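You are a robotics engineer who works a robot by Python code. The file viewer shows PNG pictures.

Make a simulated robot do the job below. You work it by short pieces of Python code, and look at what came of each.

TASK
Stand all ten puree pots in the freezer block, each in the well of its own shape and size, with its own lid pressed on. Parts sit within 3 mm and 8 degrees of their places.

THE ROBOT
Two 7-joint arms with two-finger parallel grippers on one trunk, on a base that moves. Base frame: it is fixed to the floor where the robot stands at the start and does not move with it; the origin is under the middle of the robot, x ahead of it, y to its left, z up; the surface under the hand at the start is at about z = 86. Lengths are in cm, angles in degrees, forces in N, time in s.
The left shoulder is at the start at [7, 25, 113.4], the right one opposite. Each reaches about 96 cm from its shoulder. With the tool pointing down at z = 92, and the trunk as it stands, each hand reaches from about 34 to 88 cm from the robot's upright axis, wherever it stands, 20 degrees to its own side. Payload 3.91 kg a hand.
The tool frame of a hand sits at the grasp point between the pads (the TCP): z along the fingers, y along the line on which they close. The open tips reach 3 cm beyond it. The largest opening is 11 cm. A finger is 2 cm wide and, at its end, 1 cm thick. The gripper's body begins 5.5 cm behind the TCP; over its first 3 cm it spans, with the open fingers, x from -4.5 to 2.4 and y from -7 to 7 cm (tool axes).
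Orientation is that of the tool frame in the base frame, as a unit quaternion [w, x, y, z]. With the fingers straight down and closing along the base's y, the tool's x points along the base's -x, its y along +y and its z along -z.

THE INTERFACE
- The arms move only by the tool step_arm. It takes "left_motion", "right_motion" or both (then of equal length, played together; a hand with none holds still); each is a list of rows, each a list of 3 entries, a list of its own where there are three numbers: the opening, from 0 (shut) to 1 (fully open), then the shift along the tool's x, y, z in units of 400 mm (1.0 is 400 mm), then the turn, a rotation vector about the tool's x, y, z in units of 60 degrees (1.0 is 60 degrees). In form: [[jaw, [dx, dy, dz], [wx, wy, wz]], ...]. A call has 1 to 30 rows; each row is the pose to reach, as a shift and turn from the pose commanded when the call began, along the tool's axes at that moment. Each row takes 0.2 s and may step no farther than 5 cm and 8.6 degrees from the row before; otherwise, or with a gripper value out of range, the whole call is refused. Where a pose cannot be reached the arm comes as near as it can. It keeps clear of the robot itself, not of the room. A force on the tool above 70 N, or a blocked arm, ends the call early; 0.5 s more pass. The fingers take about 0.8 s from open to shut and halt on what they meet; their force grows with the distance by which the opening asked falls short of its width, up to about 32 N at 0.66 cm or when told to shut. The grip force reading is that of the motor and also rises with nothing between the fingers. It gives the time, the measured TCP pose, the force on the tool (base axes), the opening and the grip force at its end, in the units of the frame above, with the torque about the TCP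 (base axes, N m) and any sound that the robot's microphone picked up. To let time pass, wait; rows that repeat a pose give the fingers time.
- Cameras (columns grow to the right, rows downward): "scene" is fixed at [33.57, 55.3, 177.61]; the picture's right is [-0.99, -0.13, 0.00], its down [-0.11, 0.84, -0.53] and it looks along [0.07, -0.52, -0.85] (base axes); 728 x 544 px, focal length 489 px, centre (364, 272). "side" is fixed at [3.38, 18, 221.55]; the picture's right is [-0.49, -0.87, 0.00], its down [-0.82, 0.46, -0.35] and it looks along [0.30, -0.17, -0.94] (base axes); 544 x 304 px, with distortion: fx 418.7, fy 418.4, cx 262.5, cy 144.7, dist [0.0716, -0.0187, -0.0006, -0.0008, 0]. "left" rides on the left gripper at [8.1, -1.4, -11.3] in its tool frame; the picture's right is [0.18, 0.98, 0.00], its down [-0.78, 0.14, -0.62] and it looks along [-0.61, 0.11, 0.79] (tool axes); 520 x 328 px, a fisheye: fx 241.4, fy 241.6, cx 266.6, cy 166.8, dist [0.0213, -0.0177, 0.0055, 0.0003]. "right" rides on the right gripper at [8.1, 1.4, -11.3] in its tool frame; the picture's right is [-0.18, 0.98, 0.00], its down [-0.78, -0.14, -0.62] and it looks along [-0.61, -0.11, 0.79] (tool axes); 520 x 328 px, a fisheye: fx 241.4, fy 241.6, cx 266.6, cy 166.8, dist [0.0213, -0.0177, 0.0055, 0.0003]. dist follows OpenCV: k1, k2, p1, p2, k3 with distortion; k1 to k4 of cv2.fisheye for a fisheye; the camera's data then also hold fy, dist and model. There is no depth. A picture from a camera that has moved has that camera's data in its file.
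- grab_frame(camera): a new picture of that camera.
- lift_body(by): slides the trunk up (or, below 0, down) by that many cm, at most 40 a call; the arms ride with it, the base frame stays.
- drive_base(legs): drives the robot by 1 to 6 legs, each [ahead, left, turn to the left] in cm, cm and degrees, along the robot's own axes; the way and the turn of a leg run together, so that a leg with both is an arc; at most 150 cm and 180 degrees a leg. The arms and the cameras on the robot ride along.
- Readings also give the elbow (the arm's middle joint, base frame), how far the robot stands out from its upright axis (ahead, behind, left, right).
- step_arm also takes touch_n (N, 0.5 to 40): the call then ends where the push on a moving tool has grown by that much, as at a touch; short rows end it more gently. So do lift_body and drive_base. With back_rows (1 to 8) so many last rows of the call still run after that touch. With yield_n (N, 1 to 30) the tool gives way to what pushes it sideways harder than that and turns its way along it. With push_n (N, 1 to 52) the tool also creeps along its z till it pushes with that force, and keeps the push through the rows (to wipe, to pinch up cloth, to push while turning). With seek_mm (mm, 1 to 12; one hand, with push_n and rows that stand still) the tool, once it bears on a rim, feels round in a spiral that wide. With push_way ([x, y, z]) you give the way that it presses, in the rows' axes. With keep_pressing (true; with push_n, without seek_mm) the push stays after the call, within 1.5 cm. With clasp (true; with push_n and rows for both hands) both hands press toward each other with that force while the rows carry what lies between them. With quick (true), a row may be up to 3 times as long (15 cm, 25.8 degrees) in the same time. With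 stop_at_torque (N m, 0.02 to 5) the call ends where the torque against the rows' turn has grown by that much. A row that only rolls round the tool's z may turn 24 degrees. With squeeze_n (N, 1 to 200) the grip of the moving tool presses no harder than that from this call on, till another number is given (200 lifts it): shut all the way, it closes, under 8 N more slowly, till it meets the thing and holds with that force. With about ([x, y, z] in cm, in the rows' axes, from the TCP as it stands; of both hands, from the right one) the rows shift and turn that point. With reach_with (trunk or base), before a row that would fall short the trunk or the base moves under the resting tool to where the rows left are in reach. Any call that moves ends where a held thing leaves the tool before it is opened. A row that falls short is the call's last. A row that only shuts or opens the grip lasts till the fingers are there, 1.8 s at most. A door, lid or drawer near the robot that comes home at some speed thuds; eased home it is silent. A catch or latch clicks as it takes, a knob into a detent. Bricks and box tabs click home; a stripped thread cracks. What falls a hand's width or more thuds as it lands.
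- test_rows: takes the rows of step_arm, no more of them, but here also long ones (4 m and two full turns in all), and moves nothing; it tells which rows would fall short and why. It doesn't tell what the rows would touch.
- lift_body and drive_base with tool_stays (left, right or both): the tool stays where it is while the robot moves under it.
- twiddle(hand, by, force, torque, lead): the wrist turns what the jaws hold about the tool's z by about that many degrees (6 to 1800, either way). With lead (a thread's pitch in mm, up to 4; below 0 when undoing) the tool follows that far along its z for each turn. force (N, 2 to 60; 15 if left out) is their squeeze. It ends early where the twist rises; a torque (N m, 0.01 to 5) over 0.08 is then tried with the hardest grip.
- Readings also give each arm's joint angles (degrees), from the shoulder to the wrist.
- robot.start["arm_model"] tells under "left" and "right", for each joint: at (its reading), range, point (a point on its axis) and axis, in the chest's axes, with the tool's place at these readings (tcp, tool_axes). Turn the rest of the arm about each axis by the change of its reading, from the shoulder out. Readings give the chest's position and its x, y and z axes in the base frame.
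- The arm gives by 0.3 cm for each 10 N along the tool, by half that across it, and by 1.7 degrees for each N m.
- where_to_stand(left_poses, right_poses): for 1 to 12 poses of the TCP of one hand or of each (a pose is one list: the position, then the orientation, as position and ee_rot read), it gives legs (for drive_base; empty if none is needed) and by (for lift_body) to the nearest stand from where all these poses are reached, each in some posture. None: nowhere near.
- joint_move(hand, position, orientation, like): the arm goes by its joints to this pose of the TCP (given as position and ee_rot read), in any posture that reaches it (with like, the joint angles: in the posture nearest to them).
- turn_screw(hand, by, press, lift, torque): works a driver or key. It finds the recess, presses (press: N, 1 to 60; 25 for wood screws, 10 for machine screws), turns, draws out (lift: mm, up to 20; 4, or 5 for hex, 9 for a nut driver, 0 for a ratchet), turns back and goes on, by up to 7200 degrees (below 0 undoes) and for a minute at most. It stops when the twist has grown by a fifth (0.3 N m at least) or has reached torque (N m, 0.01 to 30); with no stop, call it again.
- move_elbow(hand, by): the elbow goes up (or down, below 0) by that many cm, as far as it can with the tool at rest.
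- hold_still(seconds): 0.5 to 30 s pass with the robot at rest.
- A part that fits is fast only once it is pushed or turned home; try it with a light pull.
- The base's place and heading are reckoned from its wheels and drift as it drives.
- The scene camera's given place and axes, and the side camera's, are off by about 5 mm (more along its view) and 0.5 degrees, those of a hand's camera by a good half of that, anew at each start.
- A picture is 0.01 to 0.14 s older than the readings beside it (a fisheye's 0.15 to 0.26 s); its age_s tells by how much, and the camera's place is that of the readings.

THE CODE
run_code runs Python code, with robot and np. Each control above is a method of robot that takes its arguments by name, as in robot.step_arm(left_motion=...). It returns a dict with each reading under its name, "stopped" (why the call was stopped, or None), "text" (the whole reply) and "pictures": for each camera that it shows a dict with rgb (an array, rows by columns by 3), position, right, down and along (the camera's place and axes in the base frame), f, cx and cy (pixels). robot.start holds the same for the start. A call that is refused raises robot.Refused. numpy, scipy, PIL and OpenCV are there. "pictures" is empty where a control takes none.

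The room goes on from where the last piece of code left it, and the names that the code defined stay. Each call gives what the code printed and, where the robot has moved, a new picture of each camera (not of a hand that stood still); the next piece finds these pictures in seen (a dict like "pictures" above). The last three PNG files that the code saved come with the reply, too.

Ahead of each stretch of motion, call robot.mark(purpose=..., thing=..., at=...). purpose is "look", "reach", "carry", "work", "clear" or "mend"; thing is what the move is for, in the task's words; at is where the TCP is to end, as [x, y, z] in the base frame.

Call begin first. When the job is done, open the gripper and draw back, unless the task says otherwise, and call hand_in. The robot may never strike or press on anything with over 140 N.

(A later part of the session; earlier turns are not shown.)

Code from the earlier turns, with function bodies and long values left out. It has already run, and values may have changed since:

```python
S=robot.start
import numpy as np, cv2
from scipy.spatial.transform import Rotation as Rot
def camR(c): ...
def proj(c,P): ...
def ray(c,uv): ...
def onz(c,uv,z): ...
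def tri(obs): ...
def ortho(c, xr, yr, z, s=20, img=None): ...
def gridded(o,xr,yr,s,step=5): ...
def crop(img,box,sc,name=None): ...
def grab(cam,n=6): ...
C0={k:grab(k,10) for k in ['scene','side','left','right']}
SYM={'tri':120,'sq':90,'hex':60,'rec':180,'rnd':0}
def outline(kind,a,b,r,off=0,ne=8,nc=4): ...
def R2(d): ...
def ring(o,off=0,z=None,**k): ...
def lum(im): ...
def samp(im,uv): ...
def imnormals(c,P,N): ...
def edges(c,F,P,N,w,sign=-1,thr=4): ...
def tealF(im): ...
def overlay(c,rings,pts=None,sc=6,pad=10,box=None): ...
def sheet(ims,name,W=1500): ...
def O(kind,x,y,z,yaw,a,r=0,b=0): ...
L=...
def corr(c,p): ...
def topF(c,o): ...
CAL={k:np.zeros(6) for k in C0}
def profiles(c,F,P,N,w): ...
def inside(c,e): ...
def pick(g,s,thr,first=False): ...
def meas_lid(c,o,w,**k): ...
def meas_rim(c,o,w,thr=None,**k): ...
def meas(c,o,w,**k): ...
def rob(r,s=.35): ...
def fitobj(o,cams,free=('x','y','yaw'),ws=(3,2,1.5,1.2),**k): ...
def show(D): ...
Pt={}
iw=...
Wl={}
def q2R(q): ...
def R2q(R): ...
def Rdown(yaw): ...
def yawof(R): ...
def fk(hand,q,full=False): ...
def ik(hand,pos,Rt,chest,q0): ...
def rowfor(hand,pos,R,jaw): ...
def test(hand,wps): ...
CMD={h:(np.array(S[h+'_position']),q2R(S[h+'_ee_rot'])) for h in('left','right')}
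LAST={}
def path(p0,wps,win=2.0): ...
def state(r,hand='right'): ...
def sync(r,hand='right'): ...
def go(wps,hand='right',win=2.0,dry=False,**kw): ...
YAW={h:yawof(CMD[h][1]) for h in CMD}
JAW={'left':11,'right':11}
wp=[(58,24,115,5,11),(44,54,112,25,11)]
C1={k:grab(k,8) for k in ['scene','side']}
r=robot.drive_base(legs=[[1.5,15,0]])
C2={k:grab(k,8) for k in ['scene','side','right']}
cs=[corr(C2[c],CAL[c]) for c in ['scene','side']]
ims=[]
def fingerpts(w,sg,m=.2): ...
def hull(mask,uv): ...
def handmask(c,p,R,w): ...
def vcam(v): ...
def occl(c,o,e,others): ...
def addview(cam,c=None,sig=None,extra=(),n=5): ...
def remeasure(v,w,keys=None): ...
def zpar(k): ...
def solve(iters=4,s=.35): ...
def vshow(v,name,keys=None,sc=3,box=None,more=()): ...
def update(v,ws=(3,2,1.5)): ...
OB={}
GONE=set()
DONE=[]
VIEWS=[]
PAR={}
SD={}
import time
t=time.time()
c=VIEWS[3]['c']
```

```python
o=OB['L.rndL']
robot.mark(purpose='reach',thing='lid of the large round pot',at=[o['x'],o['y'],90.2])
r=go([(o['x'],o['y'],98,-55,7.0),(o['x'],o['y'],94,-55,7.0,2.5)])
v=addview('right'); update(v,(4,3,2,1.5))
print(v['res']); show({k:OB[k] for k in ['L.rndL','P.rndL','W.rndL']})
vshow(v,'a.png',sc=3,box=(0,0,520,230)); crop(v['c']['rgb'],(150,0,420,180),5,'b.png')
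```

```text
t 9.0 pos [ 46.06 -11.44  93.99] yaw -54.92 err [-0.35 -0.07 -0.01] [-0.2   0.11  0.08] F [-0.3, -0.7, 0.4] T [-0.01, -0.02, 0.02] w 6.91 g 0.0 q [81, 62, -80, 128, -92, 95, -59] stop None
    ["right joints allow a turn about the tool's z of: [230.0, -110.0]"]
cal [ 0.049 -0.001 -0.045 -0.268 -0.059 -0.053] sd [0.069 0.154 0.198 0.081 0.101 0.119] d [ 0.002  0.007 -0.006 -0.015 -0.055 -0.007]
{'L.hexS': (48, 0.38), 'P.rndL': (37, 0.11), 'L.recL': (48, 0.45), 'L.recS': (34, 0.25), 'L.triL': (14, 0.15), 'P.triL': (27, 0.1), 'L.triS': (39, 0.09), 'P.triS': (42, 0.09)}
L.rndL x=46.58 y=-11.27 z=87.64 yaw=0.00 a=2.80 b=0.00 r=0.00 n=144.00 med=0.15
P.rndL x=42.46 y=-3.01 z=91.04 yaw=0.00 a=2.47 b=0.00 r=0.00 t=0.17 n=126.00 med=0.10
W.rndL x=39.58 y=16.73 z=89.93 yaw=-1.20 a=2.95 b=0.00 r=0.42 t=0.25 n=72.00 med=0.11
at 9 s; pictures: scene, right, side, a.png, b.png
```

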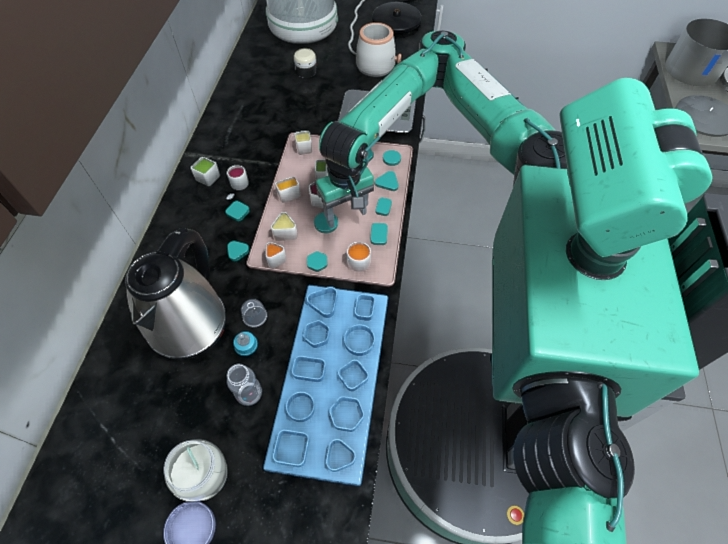

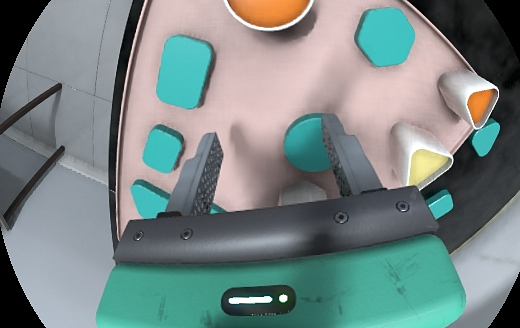

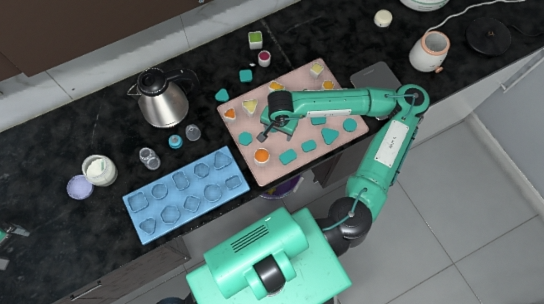

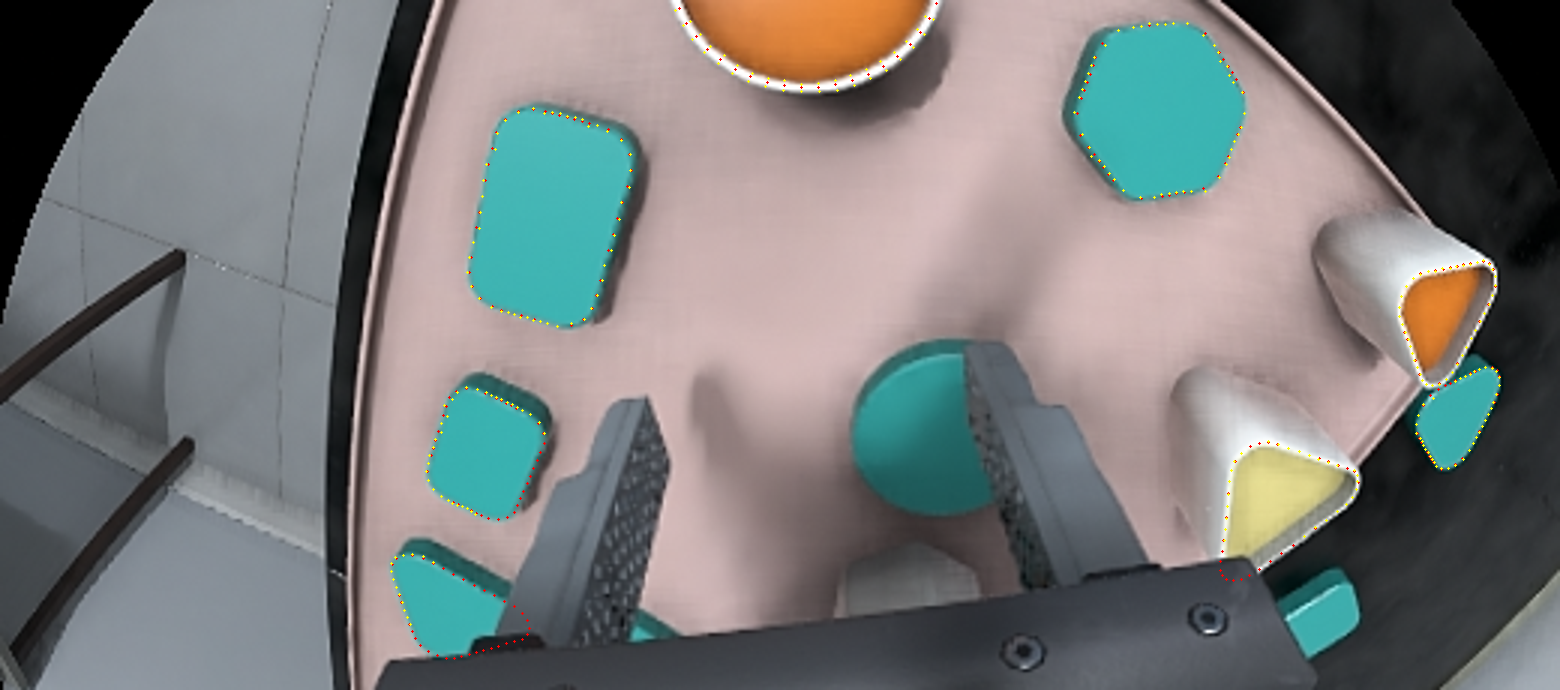

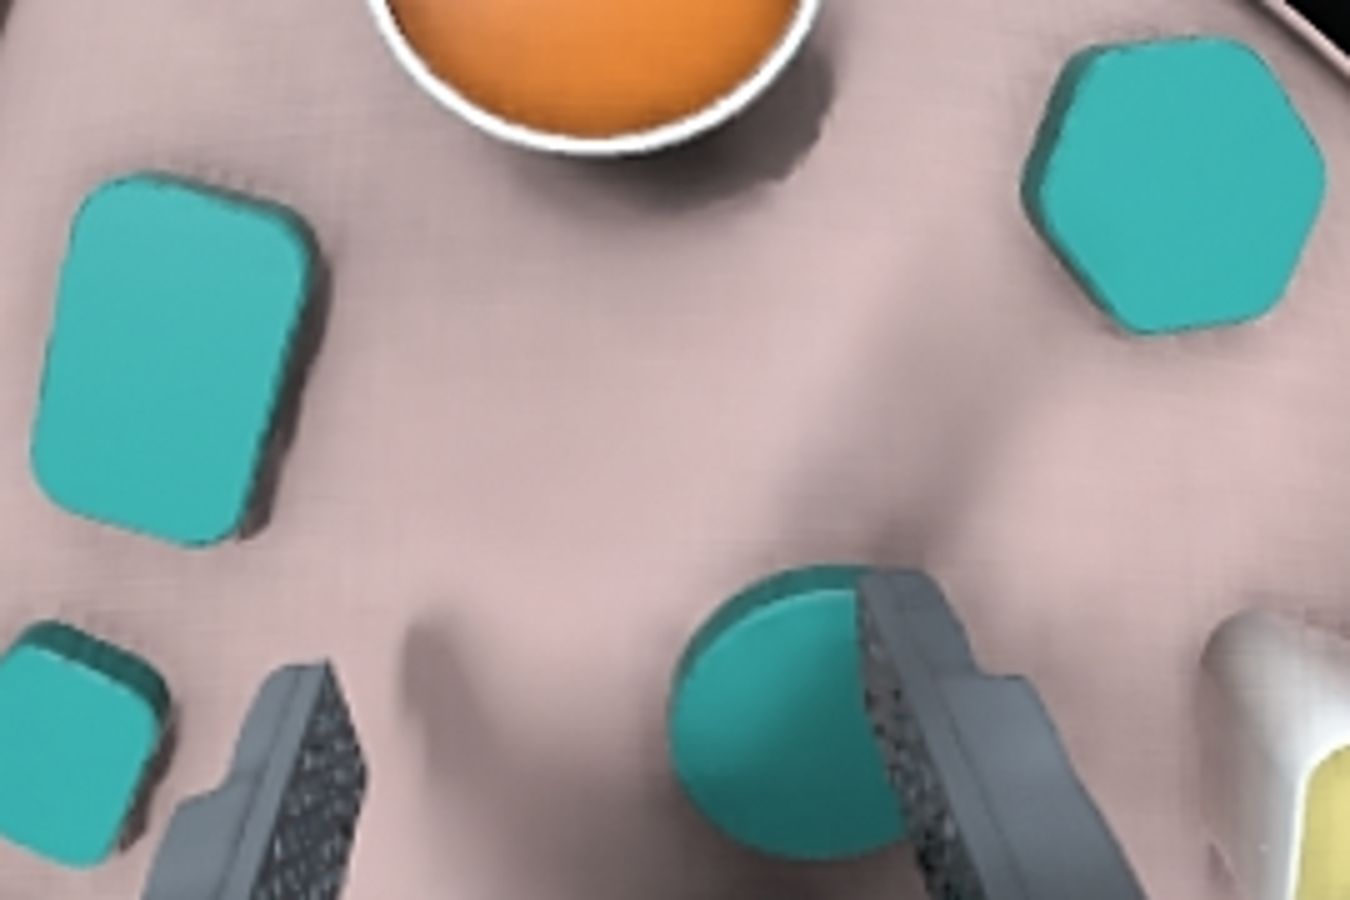

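```python
s3=grab('scene',6)
d=np.abs(s3['rgb']-C2['scene']['rgb']).sum(-1)
sheet([crop(s3['rgb'],(170,110,430,500),2.8),crop(np.repeat(d[...,None]*2,3,-1),(170,110,430,500),2.8)],'a.png')
c=vcam(v)
for k,ii in [('L.hexS',[2,18,26,42]),('L.recL',[4,16,28,40])]:
    P,N=ring(OB[k]); uv,n,s,pr,g=profiles(c,c['rgb'],P,N,5)
    for i in ii:
        print(k,i,n[i].round(1)); print(pr[i,::10].T.round().astype(int)); print(lum(pr[i,::10]).round())
sheet([crop(c['rgb'],(150,25,220,115),10),crop(c['rgb'],(350,0,420,75),10)],'b.png')
```

```text
L.hexS 2 [0.9 0.4]
[[ 59  59  58  62  77 124 177 190 191 194 196]
 [180 180 179 177 169 172 181 172 169 171 173]
 [178 179 178 176 167 170 179 170 166 169 171]]
[144. 144. 143. 143. 142. 157. 180. 177. 175. 178. 179.]
L.hexS 18 [-0.1 -1. ]
[[ 61  62  63  65  76 100 131 173 178 183 183]
 [182 182 183 181 174 159 148 164 160 163 163]
 [180 180 181 180 173 159 146 162 159 162 161]]
[146. 146. 147. 146. 145. 142. 143. 166. 165. 169. 169.]
L.hexS 26 [-0.9 -0.3]
[[ 63  63  63  65  71  75  56  56  64  68 137]
 [183 182 182 183 183 167 121  99  95  88 140]
 [180 180 180 181 181 166 119  96  93  86 138]]
[147. 146. 146. 147. 150. 140. 101.  86.  86.  82. 139.]
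L.hexS 42 [0.2 1. ]
[[ 59  59  59  63  69  84 125 163 172 178 179]
 [182 182 181 182 172 151 147 155 154 157 158]
 [179 179 179 180 171 149 145 153 151 155 156]]
[145. 145. 144. 146. 141. 131. 140. 157. 159. 163. 164.]
L.recL 4 [ 0.3 -1. ]
[[ 78  78  79  79  86  88  78  93 117 147 157]
 [186 186 186 185 186 168 127 116 121 137 141]
 [185 185 185 184 185 167 125 115 120 137 141]]
[153. 153. 154. 153. 156. 144. 112. 109. 120. 140. 146.]
L.recL 16 [-1.  -0.2]
[[ 68  67  67  70  83  86 154 185 184 187 189]
 [183 182 182 181 180 145 169 172 163 165 167]
 [181 181 181 180 179 144 167 170 162 163 166]]
[148. 148. 148. 148. 151. 127. 164. 175. 169. 171. 174.]
L.recL 28 [-0.3  1. ]
[[ 62  62  62  68  88 130 168 177 181 182 181]
 [180 180 180 176 168 165 165 158 159 160 159]
 [178 178 178 176 167 163 164 157 158 159 158]]
[144. 144. 144. 144. 144. 154. 166. 164. 166. 166. 166.]
L.recL 40 [1.  0.3]
[[ 68  67  67  69  76  61  50  45  52  57  62]
 [183 183 183 183 186 154 113  76  61  55  55]
 [182 182 181 182 184 152 111  74  59  54  54]]
[148. 148. 148. 149. 153. 126.  94.  67.  58.  56.  57.]
at 9 s; pictures: a.png, b.png
```

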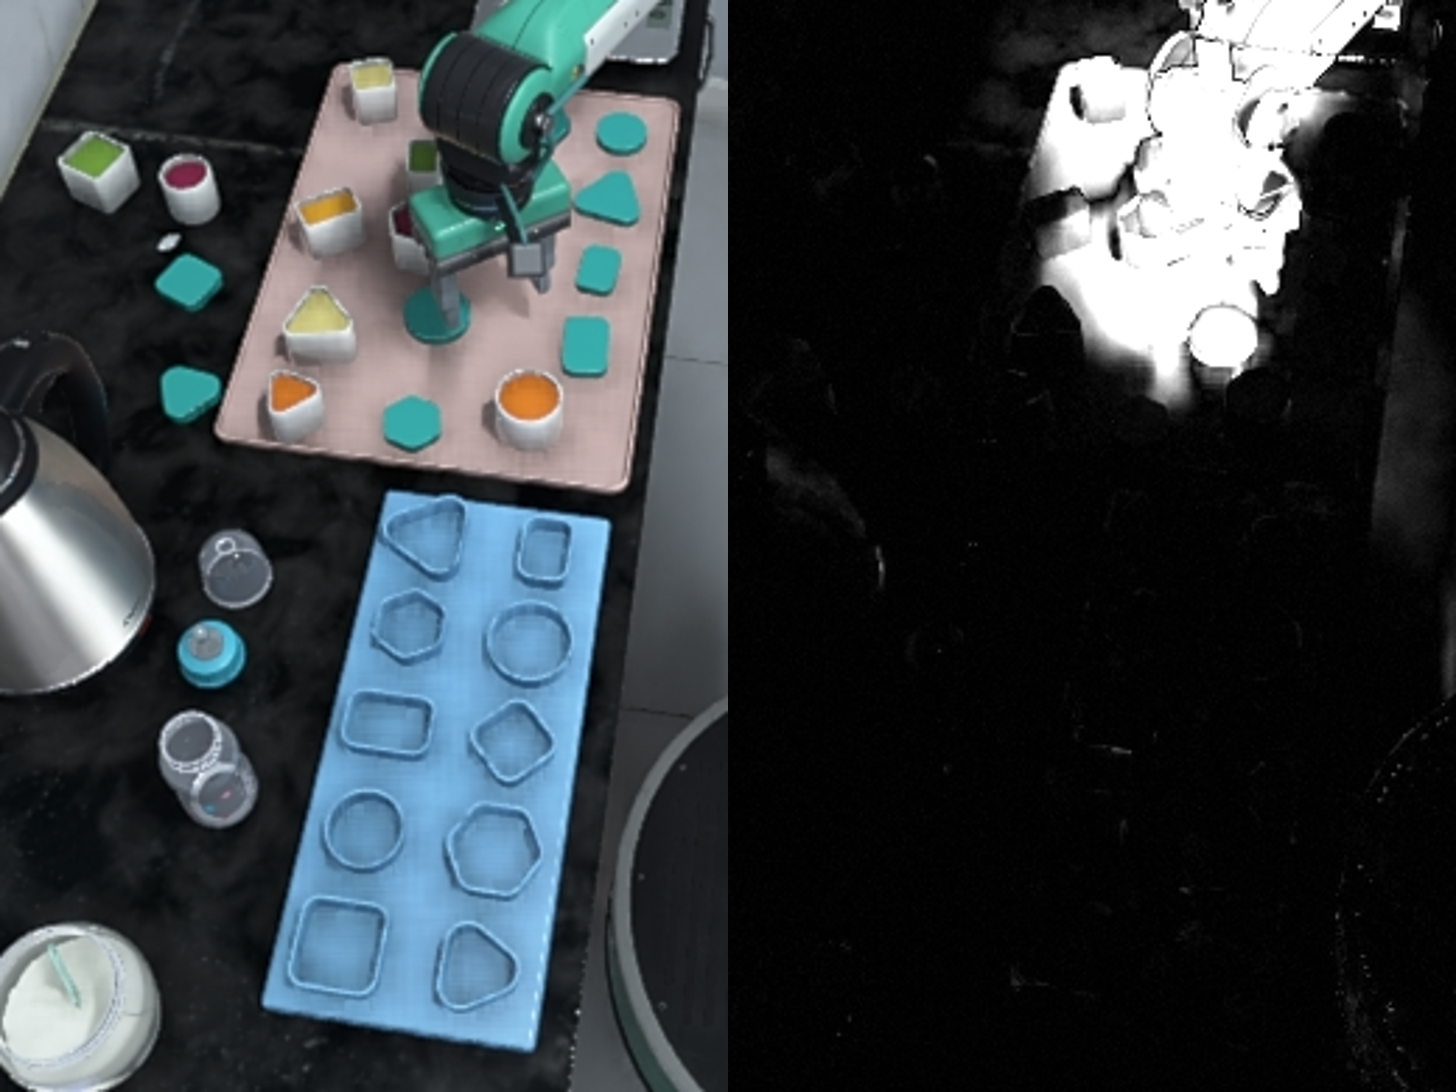

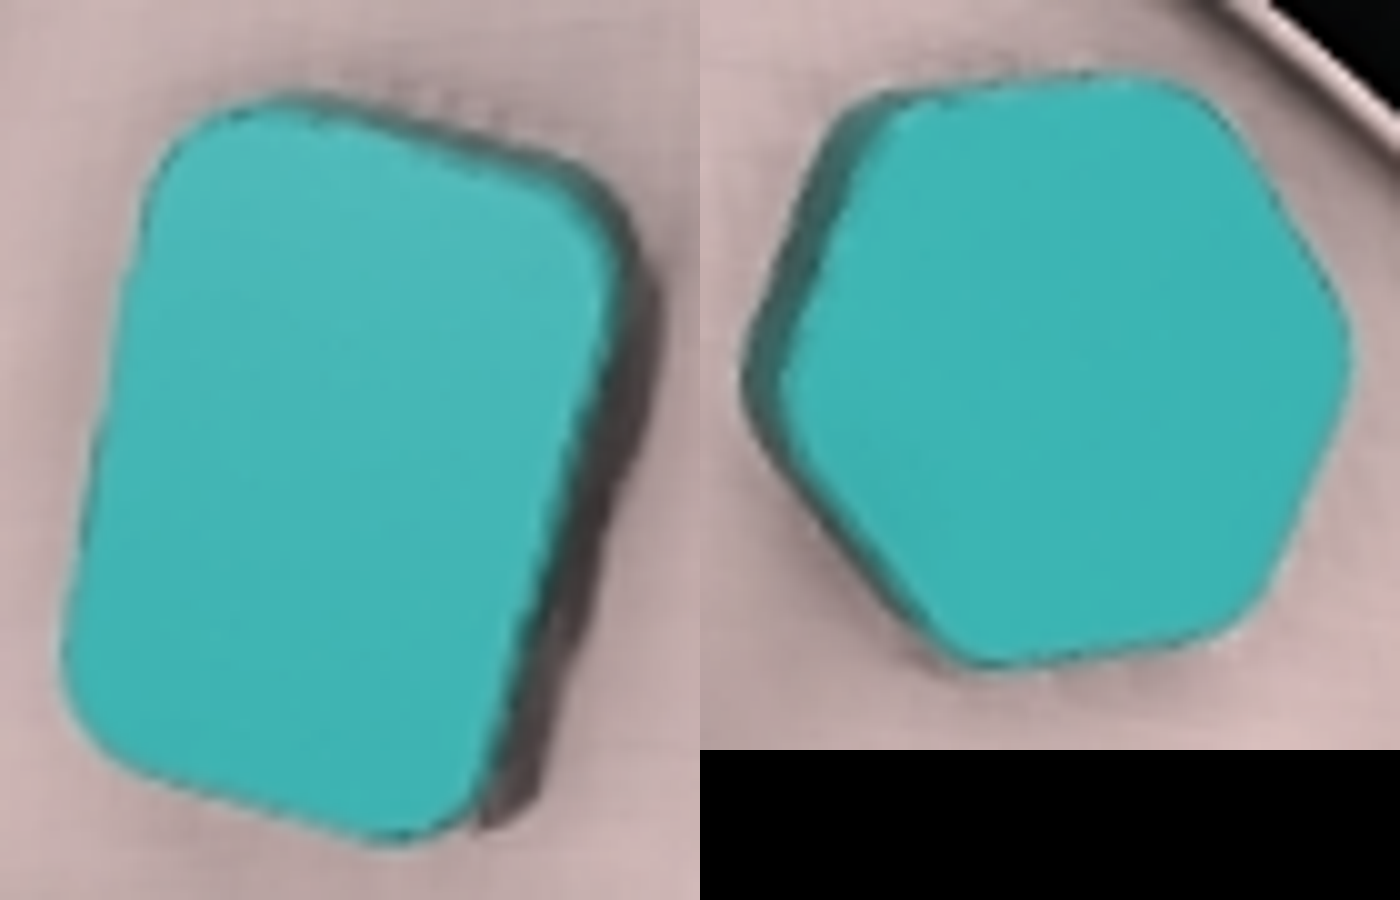

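```python
src=open('fit2.py').read()
src+='''
def cring(o,code,**k):
    if o['cls']=='lid': return ring(o,.03*code,z=o['z']-code*o['h'],**k)
    return ring(o,np.sign(code)*o['t']/2,**k)
def meas_lid(c,o,w,**k):
    P,N=cring(o,0,**k); Pb,_=cring(o,1,**k); im=c['rgb'].astype(np.float32)
    uv,n,s,pr,g=profiles(c,im,P,N,w); side=((proj(c,Pb)-uv)*n).sum(1)
    G=np.where((side>1)[:,None],-g[...,1],-tealF(g))
    d,ok,st=pick(G,s,4); e=uv+d[:,None]*n
    out=[(0.,e,n,ok&inside(c,e)&((side>1.5)|(side<.3)))]
    if (side>2.5).any():
        uv,n,s,pr,g=profiles(c,im,Pb,N,min(w,2.)); G=g[...,0]
        d,ok,st=pick(G,s,12); e=uv+d[:,None]*n; out.append((1.,e,n,ok&inside(c,e)&(side>2.5)))
    return out
'''
src=src.replace("ring(o,off,**k)[0])-e)","cring(o,off,**k)[0])-e)")
open('fit2.py','w').write(src); exec(src)
src=open('ba.py').read()
src=src.replace("ring(o,np.sign(m[0])*o.get('t',0)/2)[0][m[3]]","cring(o,m[0])[0][m[3]]")
src=src.replace("(['t'] if o['cls']!='lid' else [])","(['t'] if o['cls']!='lid' else ['h'])").replace("if q=='t' else [(k,q)]","if q in('t','h') else [(k.split('#')[0],q)] if q in('a','b','r') else [(k,q)]")
src=src.replace("if o['cls']==key[1]: o['t']+=d","if o['cls']==key[1]: o['h' if key[1]=='lid' else 't']+=d")
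src=src.replace("elif key[0]!='B': OB[key[0]][key[1]]+=d","""elif key[0]!='B':
                for k in OB:
                    if k==key[0] or (key[1] in('a','b','r') and k.split('#')[0]==key[0]): OB[k][key[1]]+=d""")
src=src.replace("if k in('L.triS'","if k.split('#')[0] in('L.triS'")
src+='''
def moved(k,nviews,**new):
    """k has a new place from the last nviews views on"""
    old=k+'#%d'%len(VIEWS); OB[old]=dict(OB[k]); GONE.add(old); OB[k].update(new)
    for v in VIEWS[:len(VIEWS)-nviews]:
        if k in v['keys']: v['keys'][v['keys'].index(k)]=old
        if k in v['obs']: v['obs'][old]=v['obs'].pop(k)
'''
open('ba.py','w').write(src); exec(src)
for o in OB.values():
    o.pop('n',0); o.pop('med',0)
    if o['cls']=='lid': o['h']=.8
p=onz(vcam(v),(150+825/5,720/5),87.64); print(p)
moved('L.rndL',1,x=p[0],y=p[1])
remeasure(v,4); solve(2,1.5)
for w in (2,1.5):
    for u in VIEWS: remeasure(u,w)
    solve(3,max(.35,w/3))
show({k:OB[k] for k in sorted(OB) if k[0]!='W'})
for k in CAL: print(k,CAL[k].round(2))
for u in VIEWS[2:]: print(u['d'].round(2),u['res'])
vshow(v,'a.png',sc=3,box=(0,0,520,230))
```

```text
[ 51.40060134 -12.55811059  87.64      ]
L.hexL x=46.18 y=-35.82 z=87.59 yaw=32.25 a=2.68 b=0.00 r=1.18 h=0.89
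L.hexS x=51.66 y=-1.73 z=87.59 yaw=10.63 a=2.26 b=0.00 r=1.04 h=0.89
L.recL x=38.92 y=-11.18 z=87.60 yaw=94.07 a=2.83 b=1.86 r=0.97 h=0.89
L.recS x=38.80 y=-19.34 z=87.59 yaw=83.90 a=2.40 b=1.67 r=1.02 h=0.89
L.rndL x=51.60 y=-12.75 z=87.59 yaw=0.00 a=2.82 b=0.00 r=0.00 h=0.89
L.rndL#5 x=46.58 y=-11.31 z=87.59 yaw=0.00 a=2.82 b=0.00 r=0.00 h=0.89
L.rndS x=38.52 y=-35.69 z=87.59 yaw=0.00 a=2.37 b=0.00 r=0.00 h=0.89
L.sqL x=46.31 y=-27.66 z=87.59 yaw=-20.79 a=2.57 b=0.00 r=1.04 h=0.89
L.sqS x=73.27 y=-13.56 z=87.19 yaw=-23.32 a=2.27 b=0.00 r=1.19 h=0.89
L.triL x=38.66 y=-27.51 z=87.59 yaw=77.23 a=2.27 b=0.00 r=1.28 h=0.89
L.triS x=70.25 y=-2.38 z=87.19 yaw=-98.45 a=1.96 b=0.00 r=1.30 h=0.89
P.hexL x=54.10 y=-19.61 z=91.02 yaw=19.53 a=2.34 b=0.00 r=0.72 t=0.17
P.hexS x=53.83 y=-35.93 z=91.02 yaw=35.56 a=1.93 b=0.00 r=0.76 t=0.17
P.recL x=62.00 y=-19.90 z=91.02 yaw=32.30 a=2.48 b=1.54 r=0.61 t=0.17
P.recS x=55.14 y=-26.79 z=91.02 yaw=98.87 a=2.03 b=1.35 r=0.64 t=0.17
P.rndL x=42.49 y=-3.06 z=91.02 yaw=0.00 a=2.47 b=0.00 r=0.00 t=0.17
P.rndS x=75.11 y=-22.24 z=90.62 yaw=0.00 a=2.04 b=0.00 r=0.00 t=0.17
P.sqL x=83.52 y=-23.17 z=90.62 yaw=-22.48 a=2.22 b=0.00 r=0.63 t=0.17
P.sqS x=61.50 y=-36.03 z=91.01 yaw=20.26 a=1.83 b=0.00 r=0.68 t=0.17
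P.triL x=60.33 y=-8.53 z=91.02 yaw=101.97 a=1.90 b=0.00 r=0.86 t=0.17
P.triS x=60.83 y=-0.96 z=91.02 yaw=12.70 a=1.54 b=0.00 r=0.87 t=0.17
scene [-0.57  0.27 -0.9   0.18  0.31 -0.37]
side [-0.15 -0.02  0.43 -0.02 -0.12 -0.36]
left [-0.06  0.    0.08 -0.   -0.   -0.01]
right [ 0.07  0.02  0.03 -0.21 -0.08 -0.1 ]
[-0.18  0.17  0.13 -0.03 -0.01  0.08] {'L.hexS': (55, 0.09), 'P.hexS': (44, 0.16), 'L.rndL#5': (53, 0.09), 'P.rndL': (48, 0.07), 'L.recL': (43, 0.13), 'L.recS': (30, 0.11), 'P.recS': (25, 0.09), 'L.sqL': (27, 0.04), 'L.triL': (13, 0.09), 'P.triL': (39, 0.15), 'W.triL': (20, 0.19), 'L.hexL': (31, 0.02), 'P.hexL': (26, 0.07), 'L.rndS': (38, 0.1), 'L.triS': (26, 0.16), 'P.triS': (41, 0.09), 'P.sqS': (45, 0.1)}
[ 0.   -0.01 -0.    0.    0.02  0.  ] {'L.hexS': (49, 0.1), 'P.hexS': (25, 0.08), 'W.hexS': (48, 0.06), 'L.rndL#5': (35, 0.08), 'P.rndL': (47, 0.09), 'L.recL': (13, 0.21), 'P.recL': (45, 0.11), 'W.recL': (14, 0.15), 'L.recS': (30, 0.05), 'P.recS': (47, 0.17), 'W.recS': (31, 0.11), 'L.sqL': (27, 0.04), 'L.triL': (23, 0.06), 'P.triL': (8, 0.07), 'W.triL': (40, 0.08), 'L.hexL': (46, 0.11), 'P.hexL': (44, 0.12), 'L.rndS': (40, 0.02), 'P.triS': (8, 0.05), 'L.sqS': (47, 0.22), 'P.sqS': (13, 0.19)}
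[-0.    0.    0.   -0.02 -0.03 -0.02] {'L.hexS': (51, 0.09), 'L.rndL': (32, 0.15), 'P.rndL': (37, 0.12), 'L.recL': (58, 0.15), 'L.recS': (48, 0.11), 'L.triL': (20, 0.11), 'P.triL': (27, 0.08), 'L.triS': (40, 0.11), 'P.triS': (42, 0.08)}
at 9 s; pictures: a.png
```

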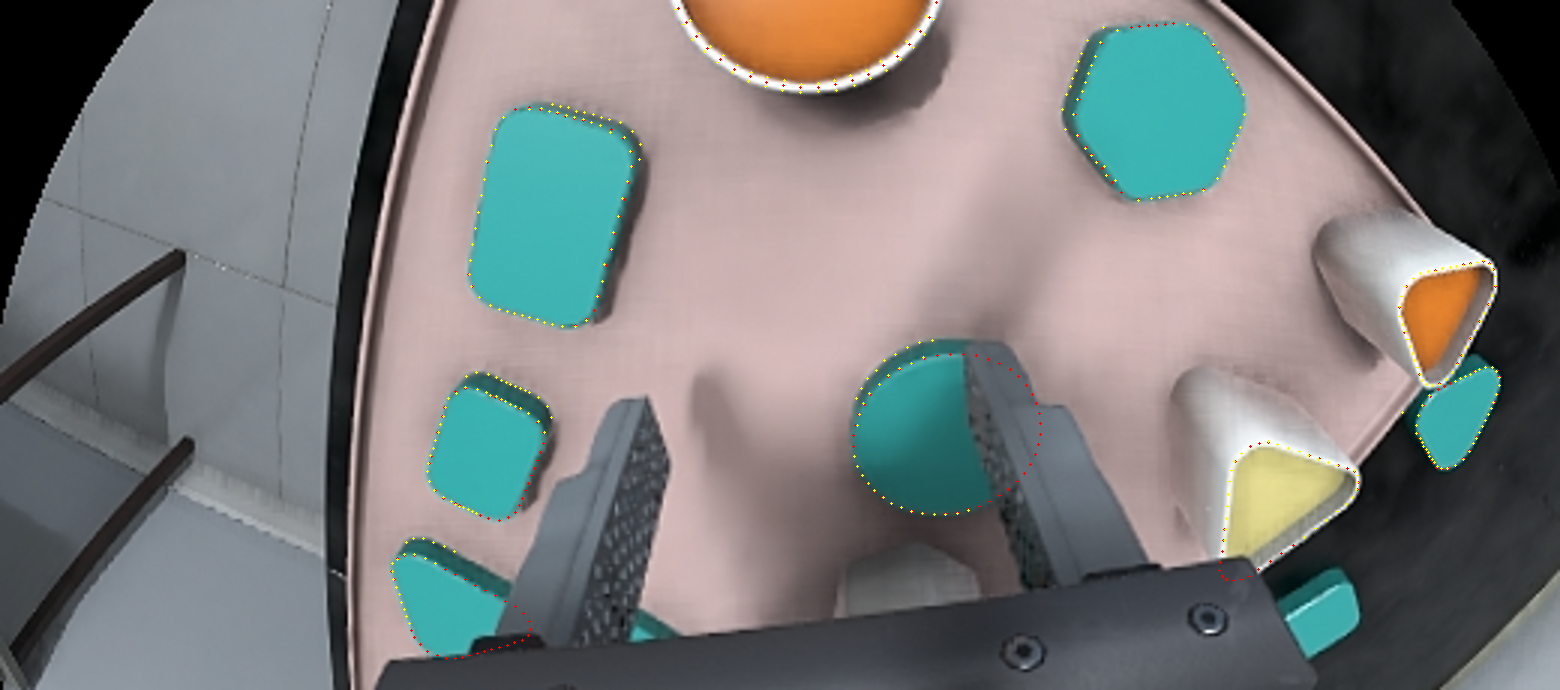

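```python
open('mot.py','a').write('''
def mv(wps,**kw):
    sync(LAST); return go(wps,**kw)
''')
exec(open('mot.py').read()); LAST.update({k:v_ for k,v_ in r.items() if k!='pictures'})
o=OB['L.rndL']
robot.mark(purpose='reach',thing='lid of the large round pot',at=[o['x'],o['y'],89.8])
r=mv([(o['x'],o['y'],93,-55,6.9,3),(o['x'],o['y'],90.9,-55,6.9,1.5)])
v=addview('right'); update(v,(3,2,1.5))
print(v['res']); show({k:OB[k] for k in ['L.rndL','P.rndL','W.rndL']})
vshow(v,'a.png',sc=3,box=(0,0,520,230))
print(r['right_ee_rot'])
```

```text
t 10.7 pos [ 51.7  -12.68  91.05] yaw -55.03 err [0.1  0.07 0.15] [ 0.41 -0.21 -0.03] F [0.8, -0.2, 0.7] T [-0.02, 0.01, 0.01] w 6.91 g 0.1 q [78, 59, -81, 118, -96, 92, -66] stop None
    ["right joints allow a turn about the tool's z of: [240.0, -100.0]"]
cal [ 0.003  0.037  0.069 -0.161 -0.007 -0.151] sd [0.064 0.152 0.197 0.067 0.093 0.112] d [-0.049  0.008  0.001  0.007  0.009  0.017]
{'L.hexS': (17, 0.07), 'L.rndL': (58, 0.1), 'L.recL': (51, 0.13), 'L.recS': (64, 0.11), 'L.triL': (55, 0.1), 'P.triL': (60, 0.17), 'L.triS': (46, 0.1), 'P.triS': (68, 0.12)}
L.rndL x=51.62 y=-12.77 z=87.50 yaw=0.00 a=2.83 b=0.00 r=0.00 h=0.90
P.rndL x=42.48 y=-3.07 z=90.94 yaw=0.00 a=2.47 b=0.00 r=0.00 t=0.17
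W.rndL x=39.56 y=16.64 z=89.85 yaw=-1.20 a=2.96 b=0.00 r=0.42 t=0.25
[0.0, 0.462, 0.887, 0.004]
at 11 s; pictures: scene, right, side, a.png
```

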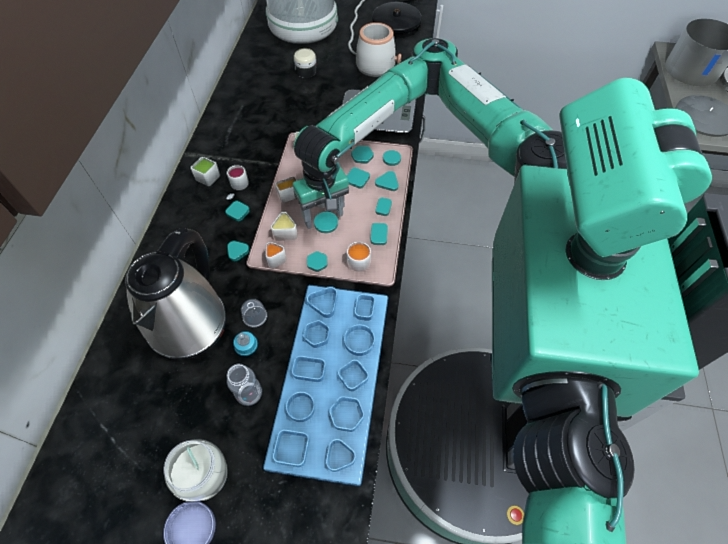

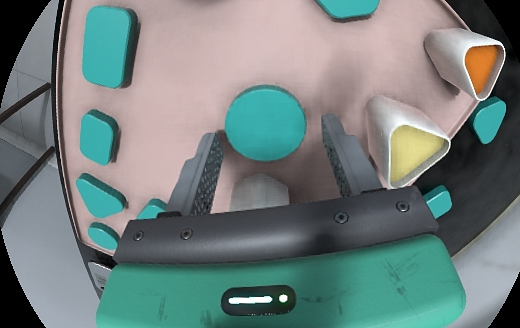

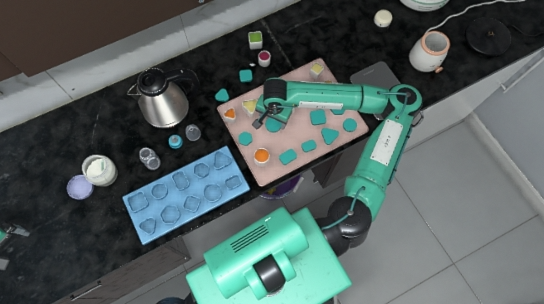

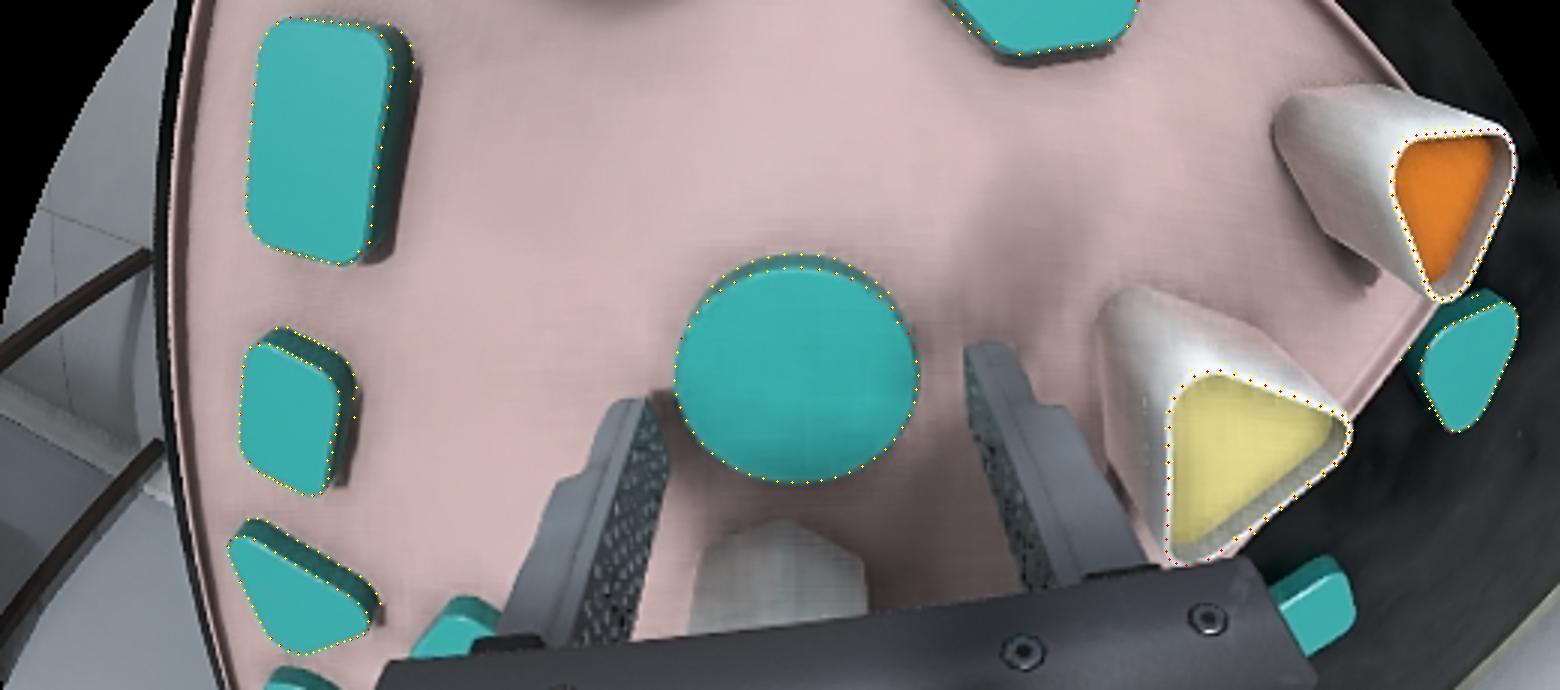

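```python
def toolcam(v):
    c=dict(vcam(v)); R,p=v['R'],v['p']
    c['position']=R.T@(c['position']-p)
    for k in('right','down','along'): c[k]=R.T@c[k]
    return c
tc=toolcam(v)
for uv,y in [((150+329/5-.5,659/5-.5),-3.455),((150+367/5-.5,768/5-.5),-3.455),((150+858/5-.5,577/5-.5),3.455)]:
    d=ray(tc,uv)[0]; print('finger',(tc['position']+d*(y-tc['position'][1])/d[1]).round(2),onz(tc,uv,3).round(2))
open('mot.py','a').write('''
def blend(al=.35,hand='right'):
    p,R=CMD[hand]; Rm=q2R(LAST[hand+'_ee_rot'])
    R=Rot.from_rotvec(al*Rot.from_matrix(Rm@R.T).as_rotvec()).as_matrix()@R
    CMD[hand]=(p+al*(np.array(LAST[hand+'_position'])-p),R); YAW[hand]+=(yawof(R)-YAW[hand]+180)%360-180
def rows(pa,hand='right',**kw):
    r=robot.step_arm(**{hand+'_motion':[rowfor(hand,w[:3],Rdown(w[3]),w[4]) for w in pa]},**kw)
    w=np.array(pa[-1],float); CMD[hand]=(w[:3].copy(),Rdown(w[3])); YAW[hand]=w[3]; JAW[hand]=w[4]
    state(r,hand); return r
''')
exec(open('mot.py').read().replace('LAST={}',''))
blend(.5)
o=OB['L.rndL']
zs=[90.6,90.3,90.1,89.95,89.8,89.7,89.6,89.5,89.4,89.3,89.2]
r=rows([(o['x'],o['y'],z,-55,6.6) for z in zs],touch_n=3)
```

```text
finger [ 0.61 -3.46  2.96] [ 0.59 -3.47  3.  ]
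finger [-1.27 -3.46  3.01] [-1.26 -3.45  3.  ]
finger [1.41 3.46 1.4 ] [0.59 3.71 3.  ]
t 13.6 pos [ 51.7  -12.68  89.38] yaw -55.03 err [0.08 0.09 0.18] [-0.15 -0.05 -0.03] F [0.6, -1.9, 3.0] T [-0.05, -0.01, 0.0] w 6.6 g 0.1 q [76, 59, -82, 118, -98, 90, -66] stop stopped in row 11 (right hand): the force on the tool changed by as much as was asked; the commanded pose now lies on the row's line, as far along as the tool got
    ["right joints allow a turn about the tool's z of: [240.0, -100.0]", "stopped in row 11 (right hand): the force on the tool changed by as much as was asked; the commanded pose now lies on the row's line, as far along as the tool got"]
at 14 s; pictures: scene, right, side
```

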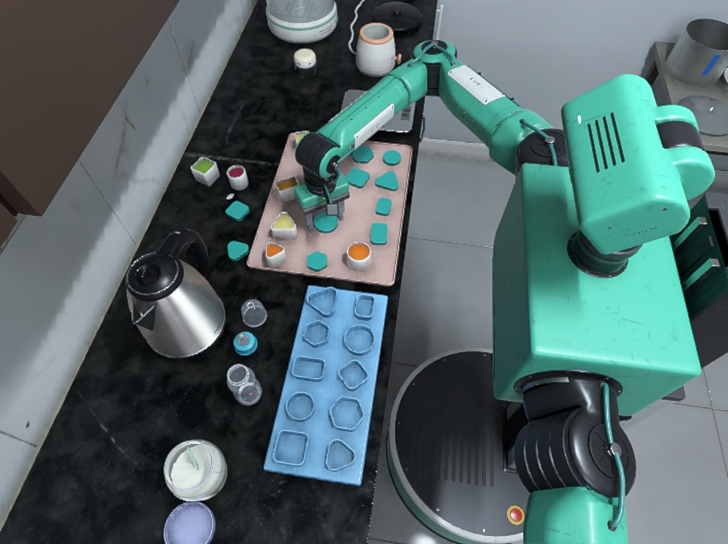

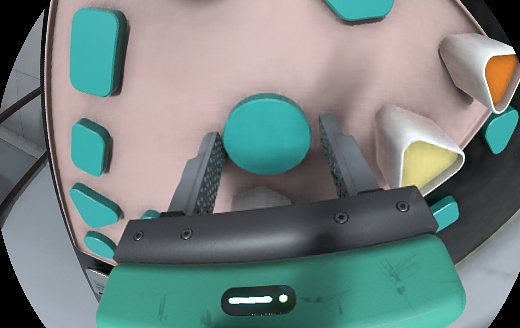

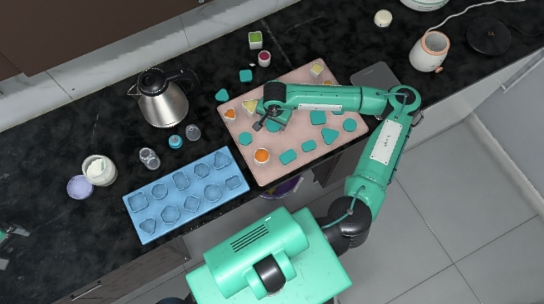

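```python
src=open('ba.py').read()
src=src.replace("        dx=-np.linalg.solve(H,b)","""        cols=[idx[('Z','lid')],idx[('T','lid')]]; J=np.array([1.,-1]); o=OB['L.recL']
        H[np.ix_(cols,cols)]+=np.outer(J,J)/.03**2; b[cols]+=J*(o['z']-o['h']-86.42)/.03**2
        dx=-np.linalg.solve(H,b)""")
open('ba.py','w').write(src); exec(src)
v=addview('right'); update(v,(3,2,1.5))
def intool(o,p,R):
    q=R.T@(np.array([o['x'],o['y'],o['z']])-p); return q
o=OB['L.rndL']; print('lid in tool',intool(o,v['p'],v['R']).round(3)); show({k:OB[k] for k in ['L.rndL','P.rndL','W.rndL']})
p,R=CMD['right']; p[2]=89.3; x,y=p[:2]
robot.mark(purpose='reach',thing='lid of the large round pot',at=[x,y,89.5])
r=rows([(x,y,89.48,-55,6.1),(x,y,89.48,-55,0)])
h=grab('right',5); crop(h['rgb'],(170,60,370,220),7,'a.png')
```

```text
cal [ 0.002 -0.078  0.259 -0.153 -0.006 -0.139] sd [0.062 0.049 0.065 0.064 0.09  0.11 ] d [ 0.001 -0.03   0.035  0.024 -0.029  0.038]
lid in tool [-0.04  -0.114  2.058]
L.rndL x=51.63 y=-12.78 z=87.32 yaw=0.00 a=2.83 b=0.00 r=0.00 h=0.89
P.rndL x=42.49 y=-3.10 z=90.76 yaw=0.00 a=2.47 b=0.00 r=0.00 t=0.17
W.rndL x=39.58 y=16.59 z=89.67 yaw=-1.20 a=2.95 b=0.00 r=0.42 t=0.25
t 14.7 pos [ 51.8  -12.63  89.64] yaw -55.03 err [0.18 0.14 0.16] [-0.2   0.11 -0.03] F [-0.7, -0.5, 0.1] T [-0.03, 0.0, 0.0] w 5.63 g 31.5 q [76, 59, -81, 118, -98, 91, -67] stop None
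    ["right joints allow a turn about the tool's z of: [240.0, -100.0]"]
at 15 s; pictures: scene, right, side, a.png
```

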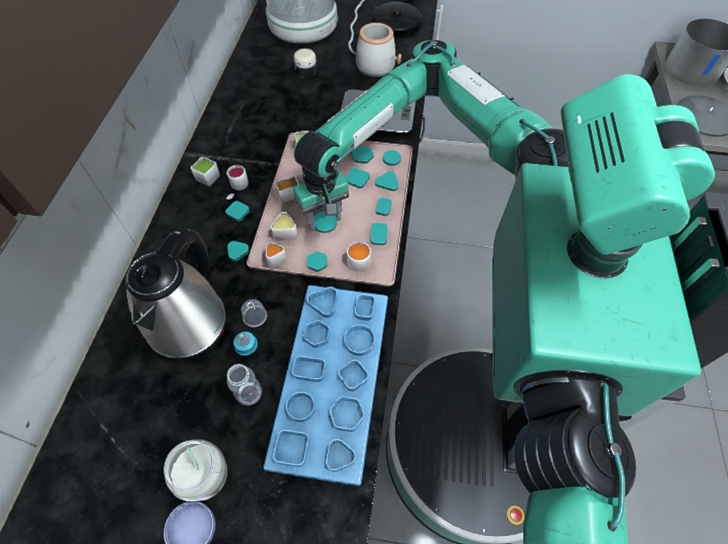

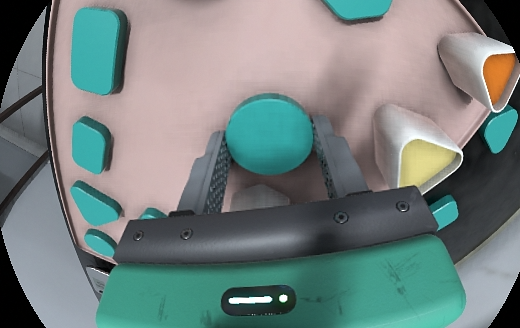

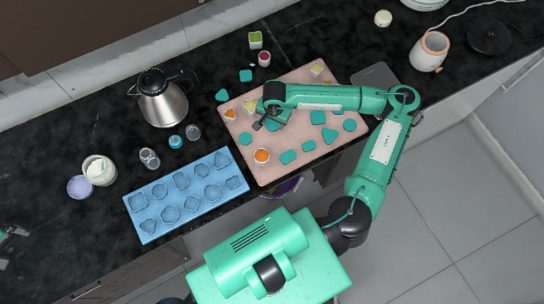

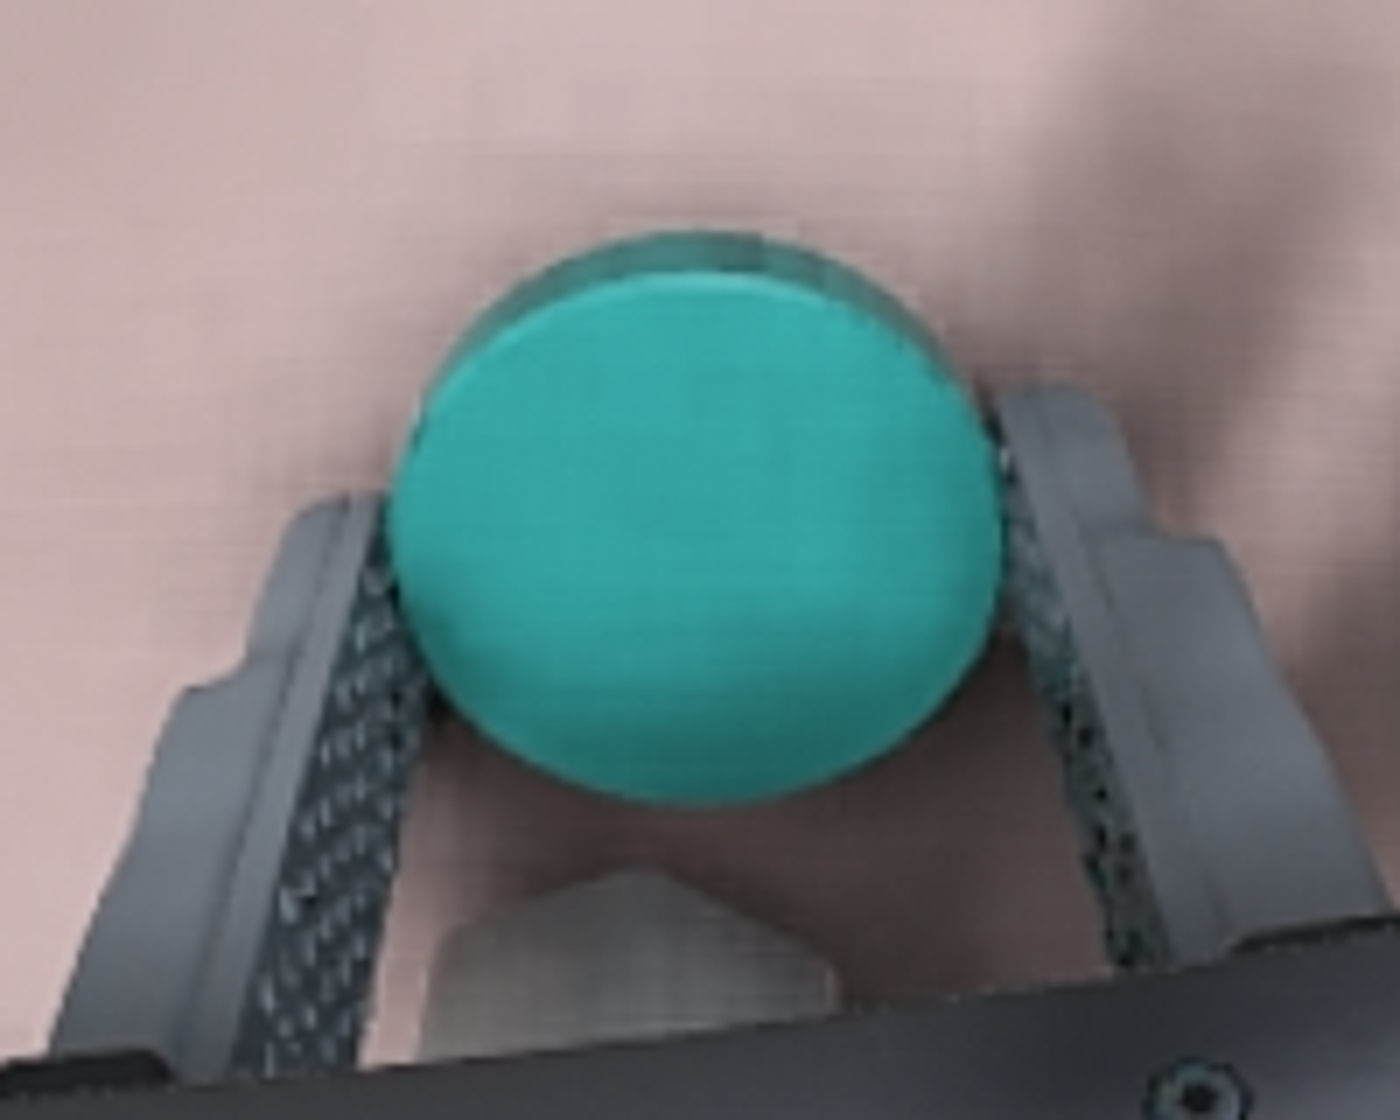

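```python
open('job.py','w').write('''
HELD={}
def tcp(): return np.array(LAST['right_position']),q2R(LAST['right_ee_rot'])
def heldobj():
    p,R=tcp(); q=p+R@HELD['q']
    return dict(OB[HELD['k']],x=q[0],y=q[1],z=q[2],yaw=yawof(R)+HELD['dyaw'])
def inhand(v,free=('x','y','yaw'),ws=(4,3,2,1.5),keep=True):
    c=vcam(v); o,obs=fitobj(heldobj(),[c],free,ws,ne=16,nc=8)
    q=intool(o,v['p'],v['R']); dy=o['yaw']-yawof(v['R'])
    print('in hand',q.round(3),'dyaw %.2f n %d med %.2f'%(dy,o['n'],o['med']))
    if keep: HELD.update(q=q,dyaw=dy)
    return o
def grasped(k):
    p,R=tcp(); o=OB[k]; HELD.update(k=k,q=intool(o,p,R),dyaw=o['yaw']-yawof(R)); GONE.add(k)
    v=addview('right',extra=[heldobj()]); update(v,(2,1.5)); inhand(v); return v
def over(t,psi,gap=None,z=None):
    """TCP pose that puts the held lid over target t, with the tool yaw nearest psi"""
    s=SYM[t['kind']]
    if s: psi=psi+((t['yaw']-HELD['dyaw']-psi+s/2)%s-s/2)
    d=Rdown(psi)@HELD['q']
    if z is None: z=t['z']+gap+OB[HELD['k']]['h']-d[2]
    return np.array([t['x']-d[0],t['y']-d[1],z,psi])
''')
exec(open('job.py').read())
v=grasped('L.rndL'); inhand(v,('x','y','z'),keep=False)
blend(.7)
T=over(OB['P.rndL'],-55,3.5); print(T)
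p=CMD['right'][0]
robot.mark(purpose='carry',thing='lid of the large round pot',at=over(OB['P.rndL'],-55,0)[:3].tolist())
r=go([(p[0],p[1],95.5,-55,0,3),(T[0],T[1],T[2]+.6,T[3],0,3.5),(*T,0,1)])
v=addview('right',extra=[heldobj()]); update(v); o=inhand(v); inhand(v,('x','y','z'),keep=False)
print(v['res']); show({k:OB[k] for k in ['P.rndL','W.rndL']})
vshow(v,'a.png',sc=3,box=(0,0,520,230),more=[ring(o)[0]])
```

```text
cal [-0.022 -0.067  0.22  -0.142 -0.012 -0.126] sd [0.062 0.048 0.062 0.062 0.089 0.108] d [-0.039 -0.01  -0.058  0.031 -0.017  0.018]
in hand [-0.185  0.003  2.318] dyaw 55.03 n 94 med 0.36
in hand [-0.109  0.01   2.125] dyaw 55.03 n 94 med 0.10
[ 42.37099067  -2.95192112  97.48004246 -55.        ]
t 17.1 pos [42.48 -2.91 97.59] yaw -55.03 err [0.11 0.04 0.11] [ 0.3  -0.16 -0.03] F [0.2, 0.8, -0.5] T [0.01, -0.03, -0.02] w 5.63 g 31.7 q [84, 50, -77, 134, -88, 98, -42] stop None
    ["right joints allow a turn about the tool's z of: [210.0, -130.0]"]
cal [-0.077 -0.061  0.224 -0.115  0.106 -0.289] sd [0.058 0.047 0.058 0.057 0.074 0.094] d [ 0.042 -0.012 -0.005  0.033  0.065 -0.04 ]
in hand [-0.222 -0.153  2.317] dyaw 55.03 n 98 med 0.41
in hand [-0.16  -0.155  2.196] dyaw 55.03 n 97 med 0.18
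{'L.hexS': (35, 0.11), 'P.rndL': (18, 0.26), 'L.recL': (17, 0.18), 'W.triL': (53, 0.1), 'L.triS': (26, 0.1), 'P.triS': (33, 0.11)}
P.rndL x=42.41 y=-3.15 z=90.77 yaw=0.00 a=2.47 b=0.00 r=0.00 t=0.17
W.rndL x=39.44 y=16.55 z=89.68 yaw=-1.20 a=2.95 b=0.00 r=0.42 t=0.20
at 17 s; pictures: scene, right, side, a.png
```

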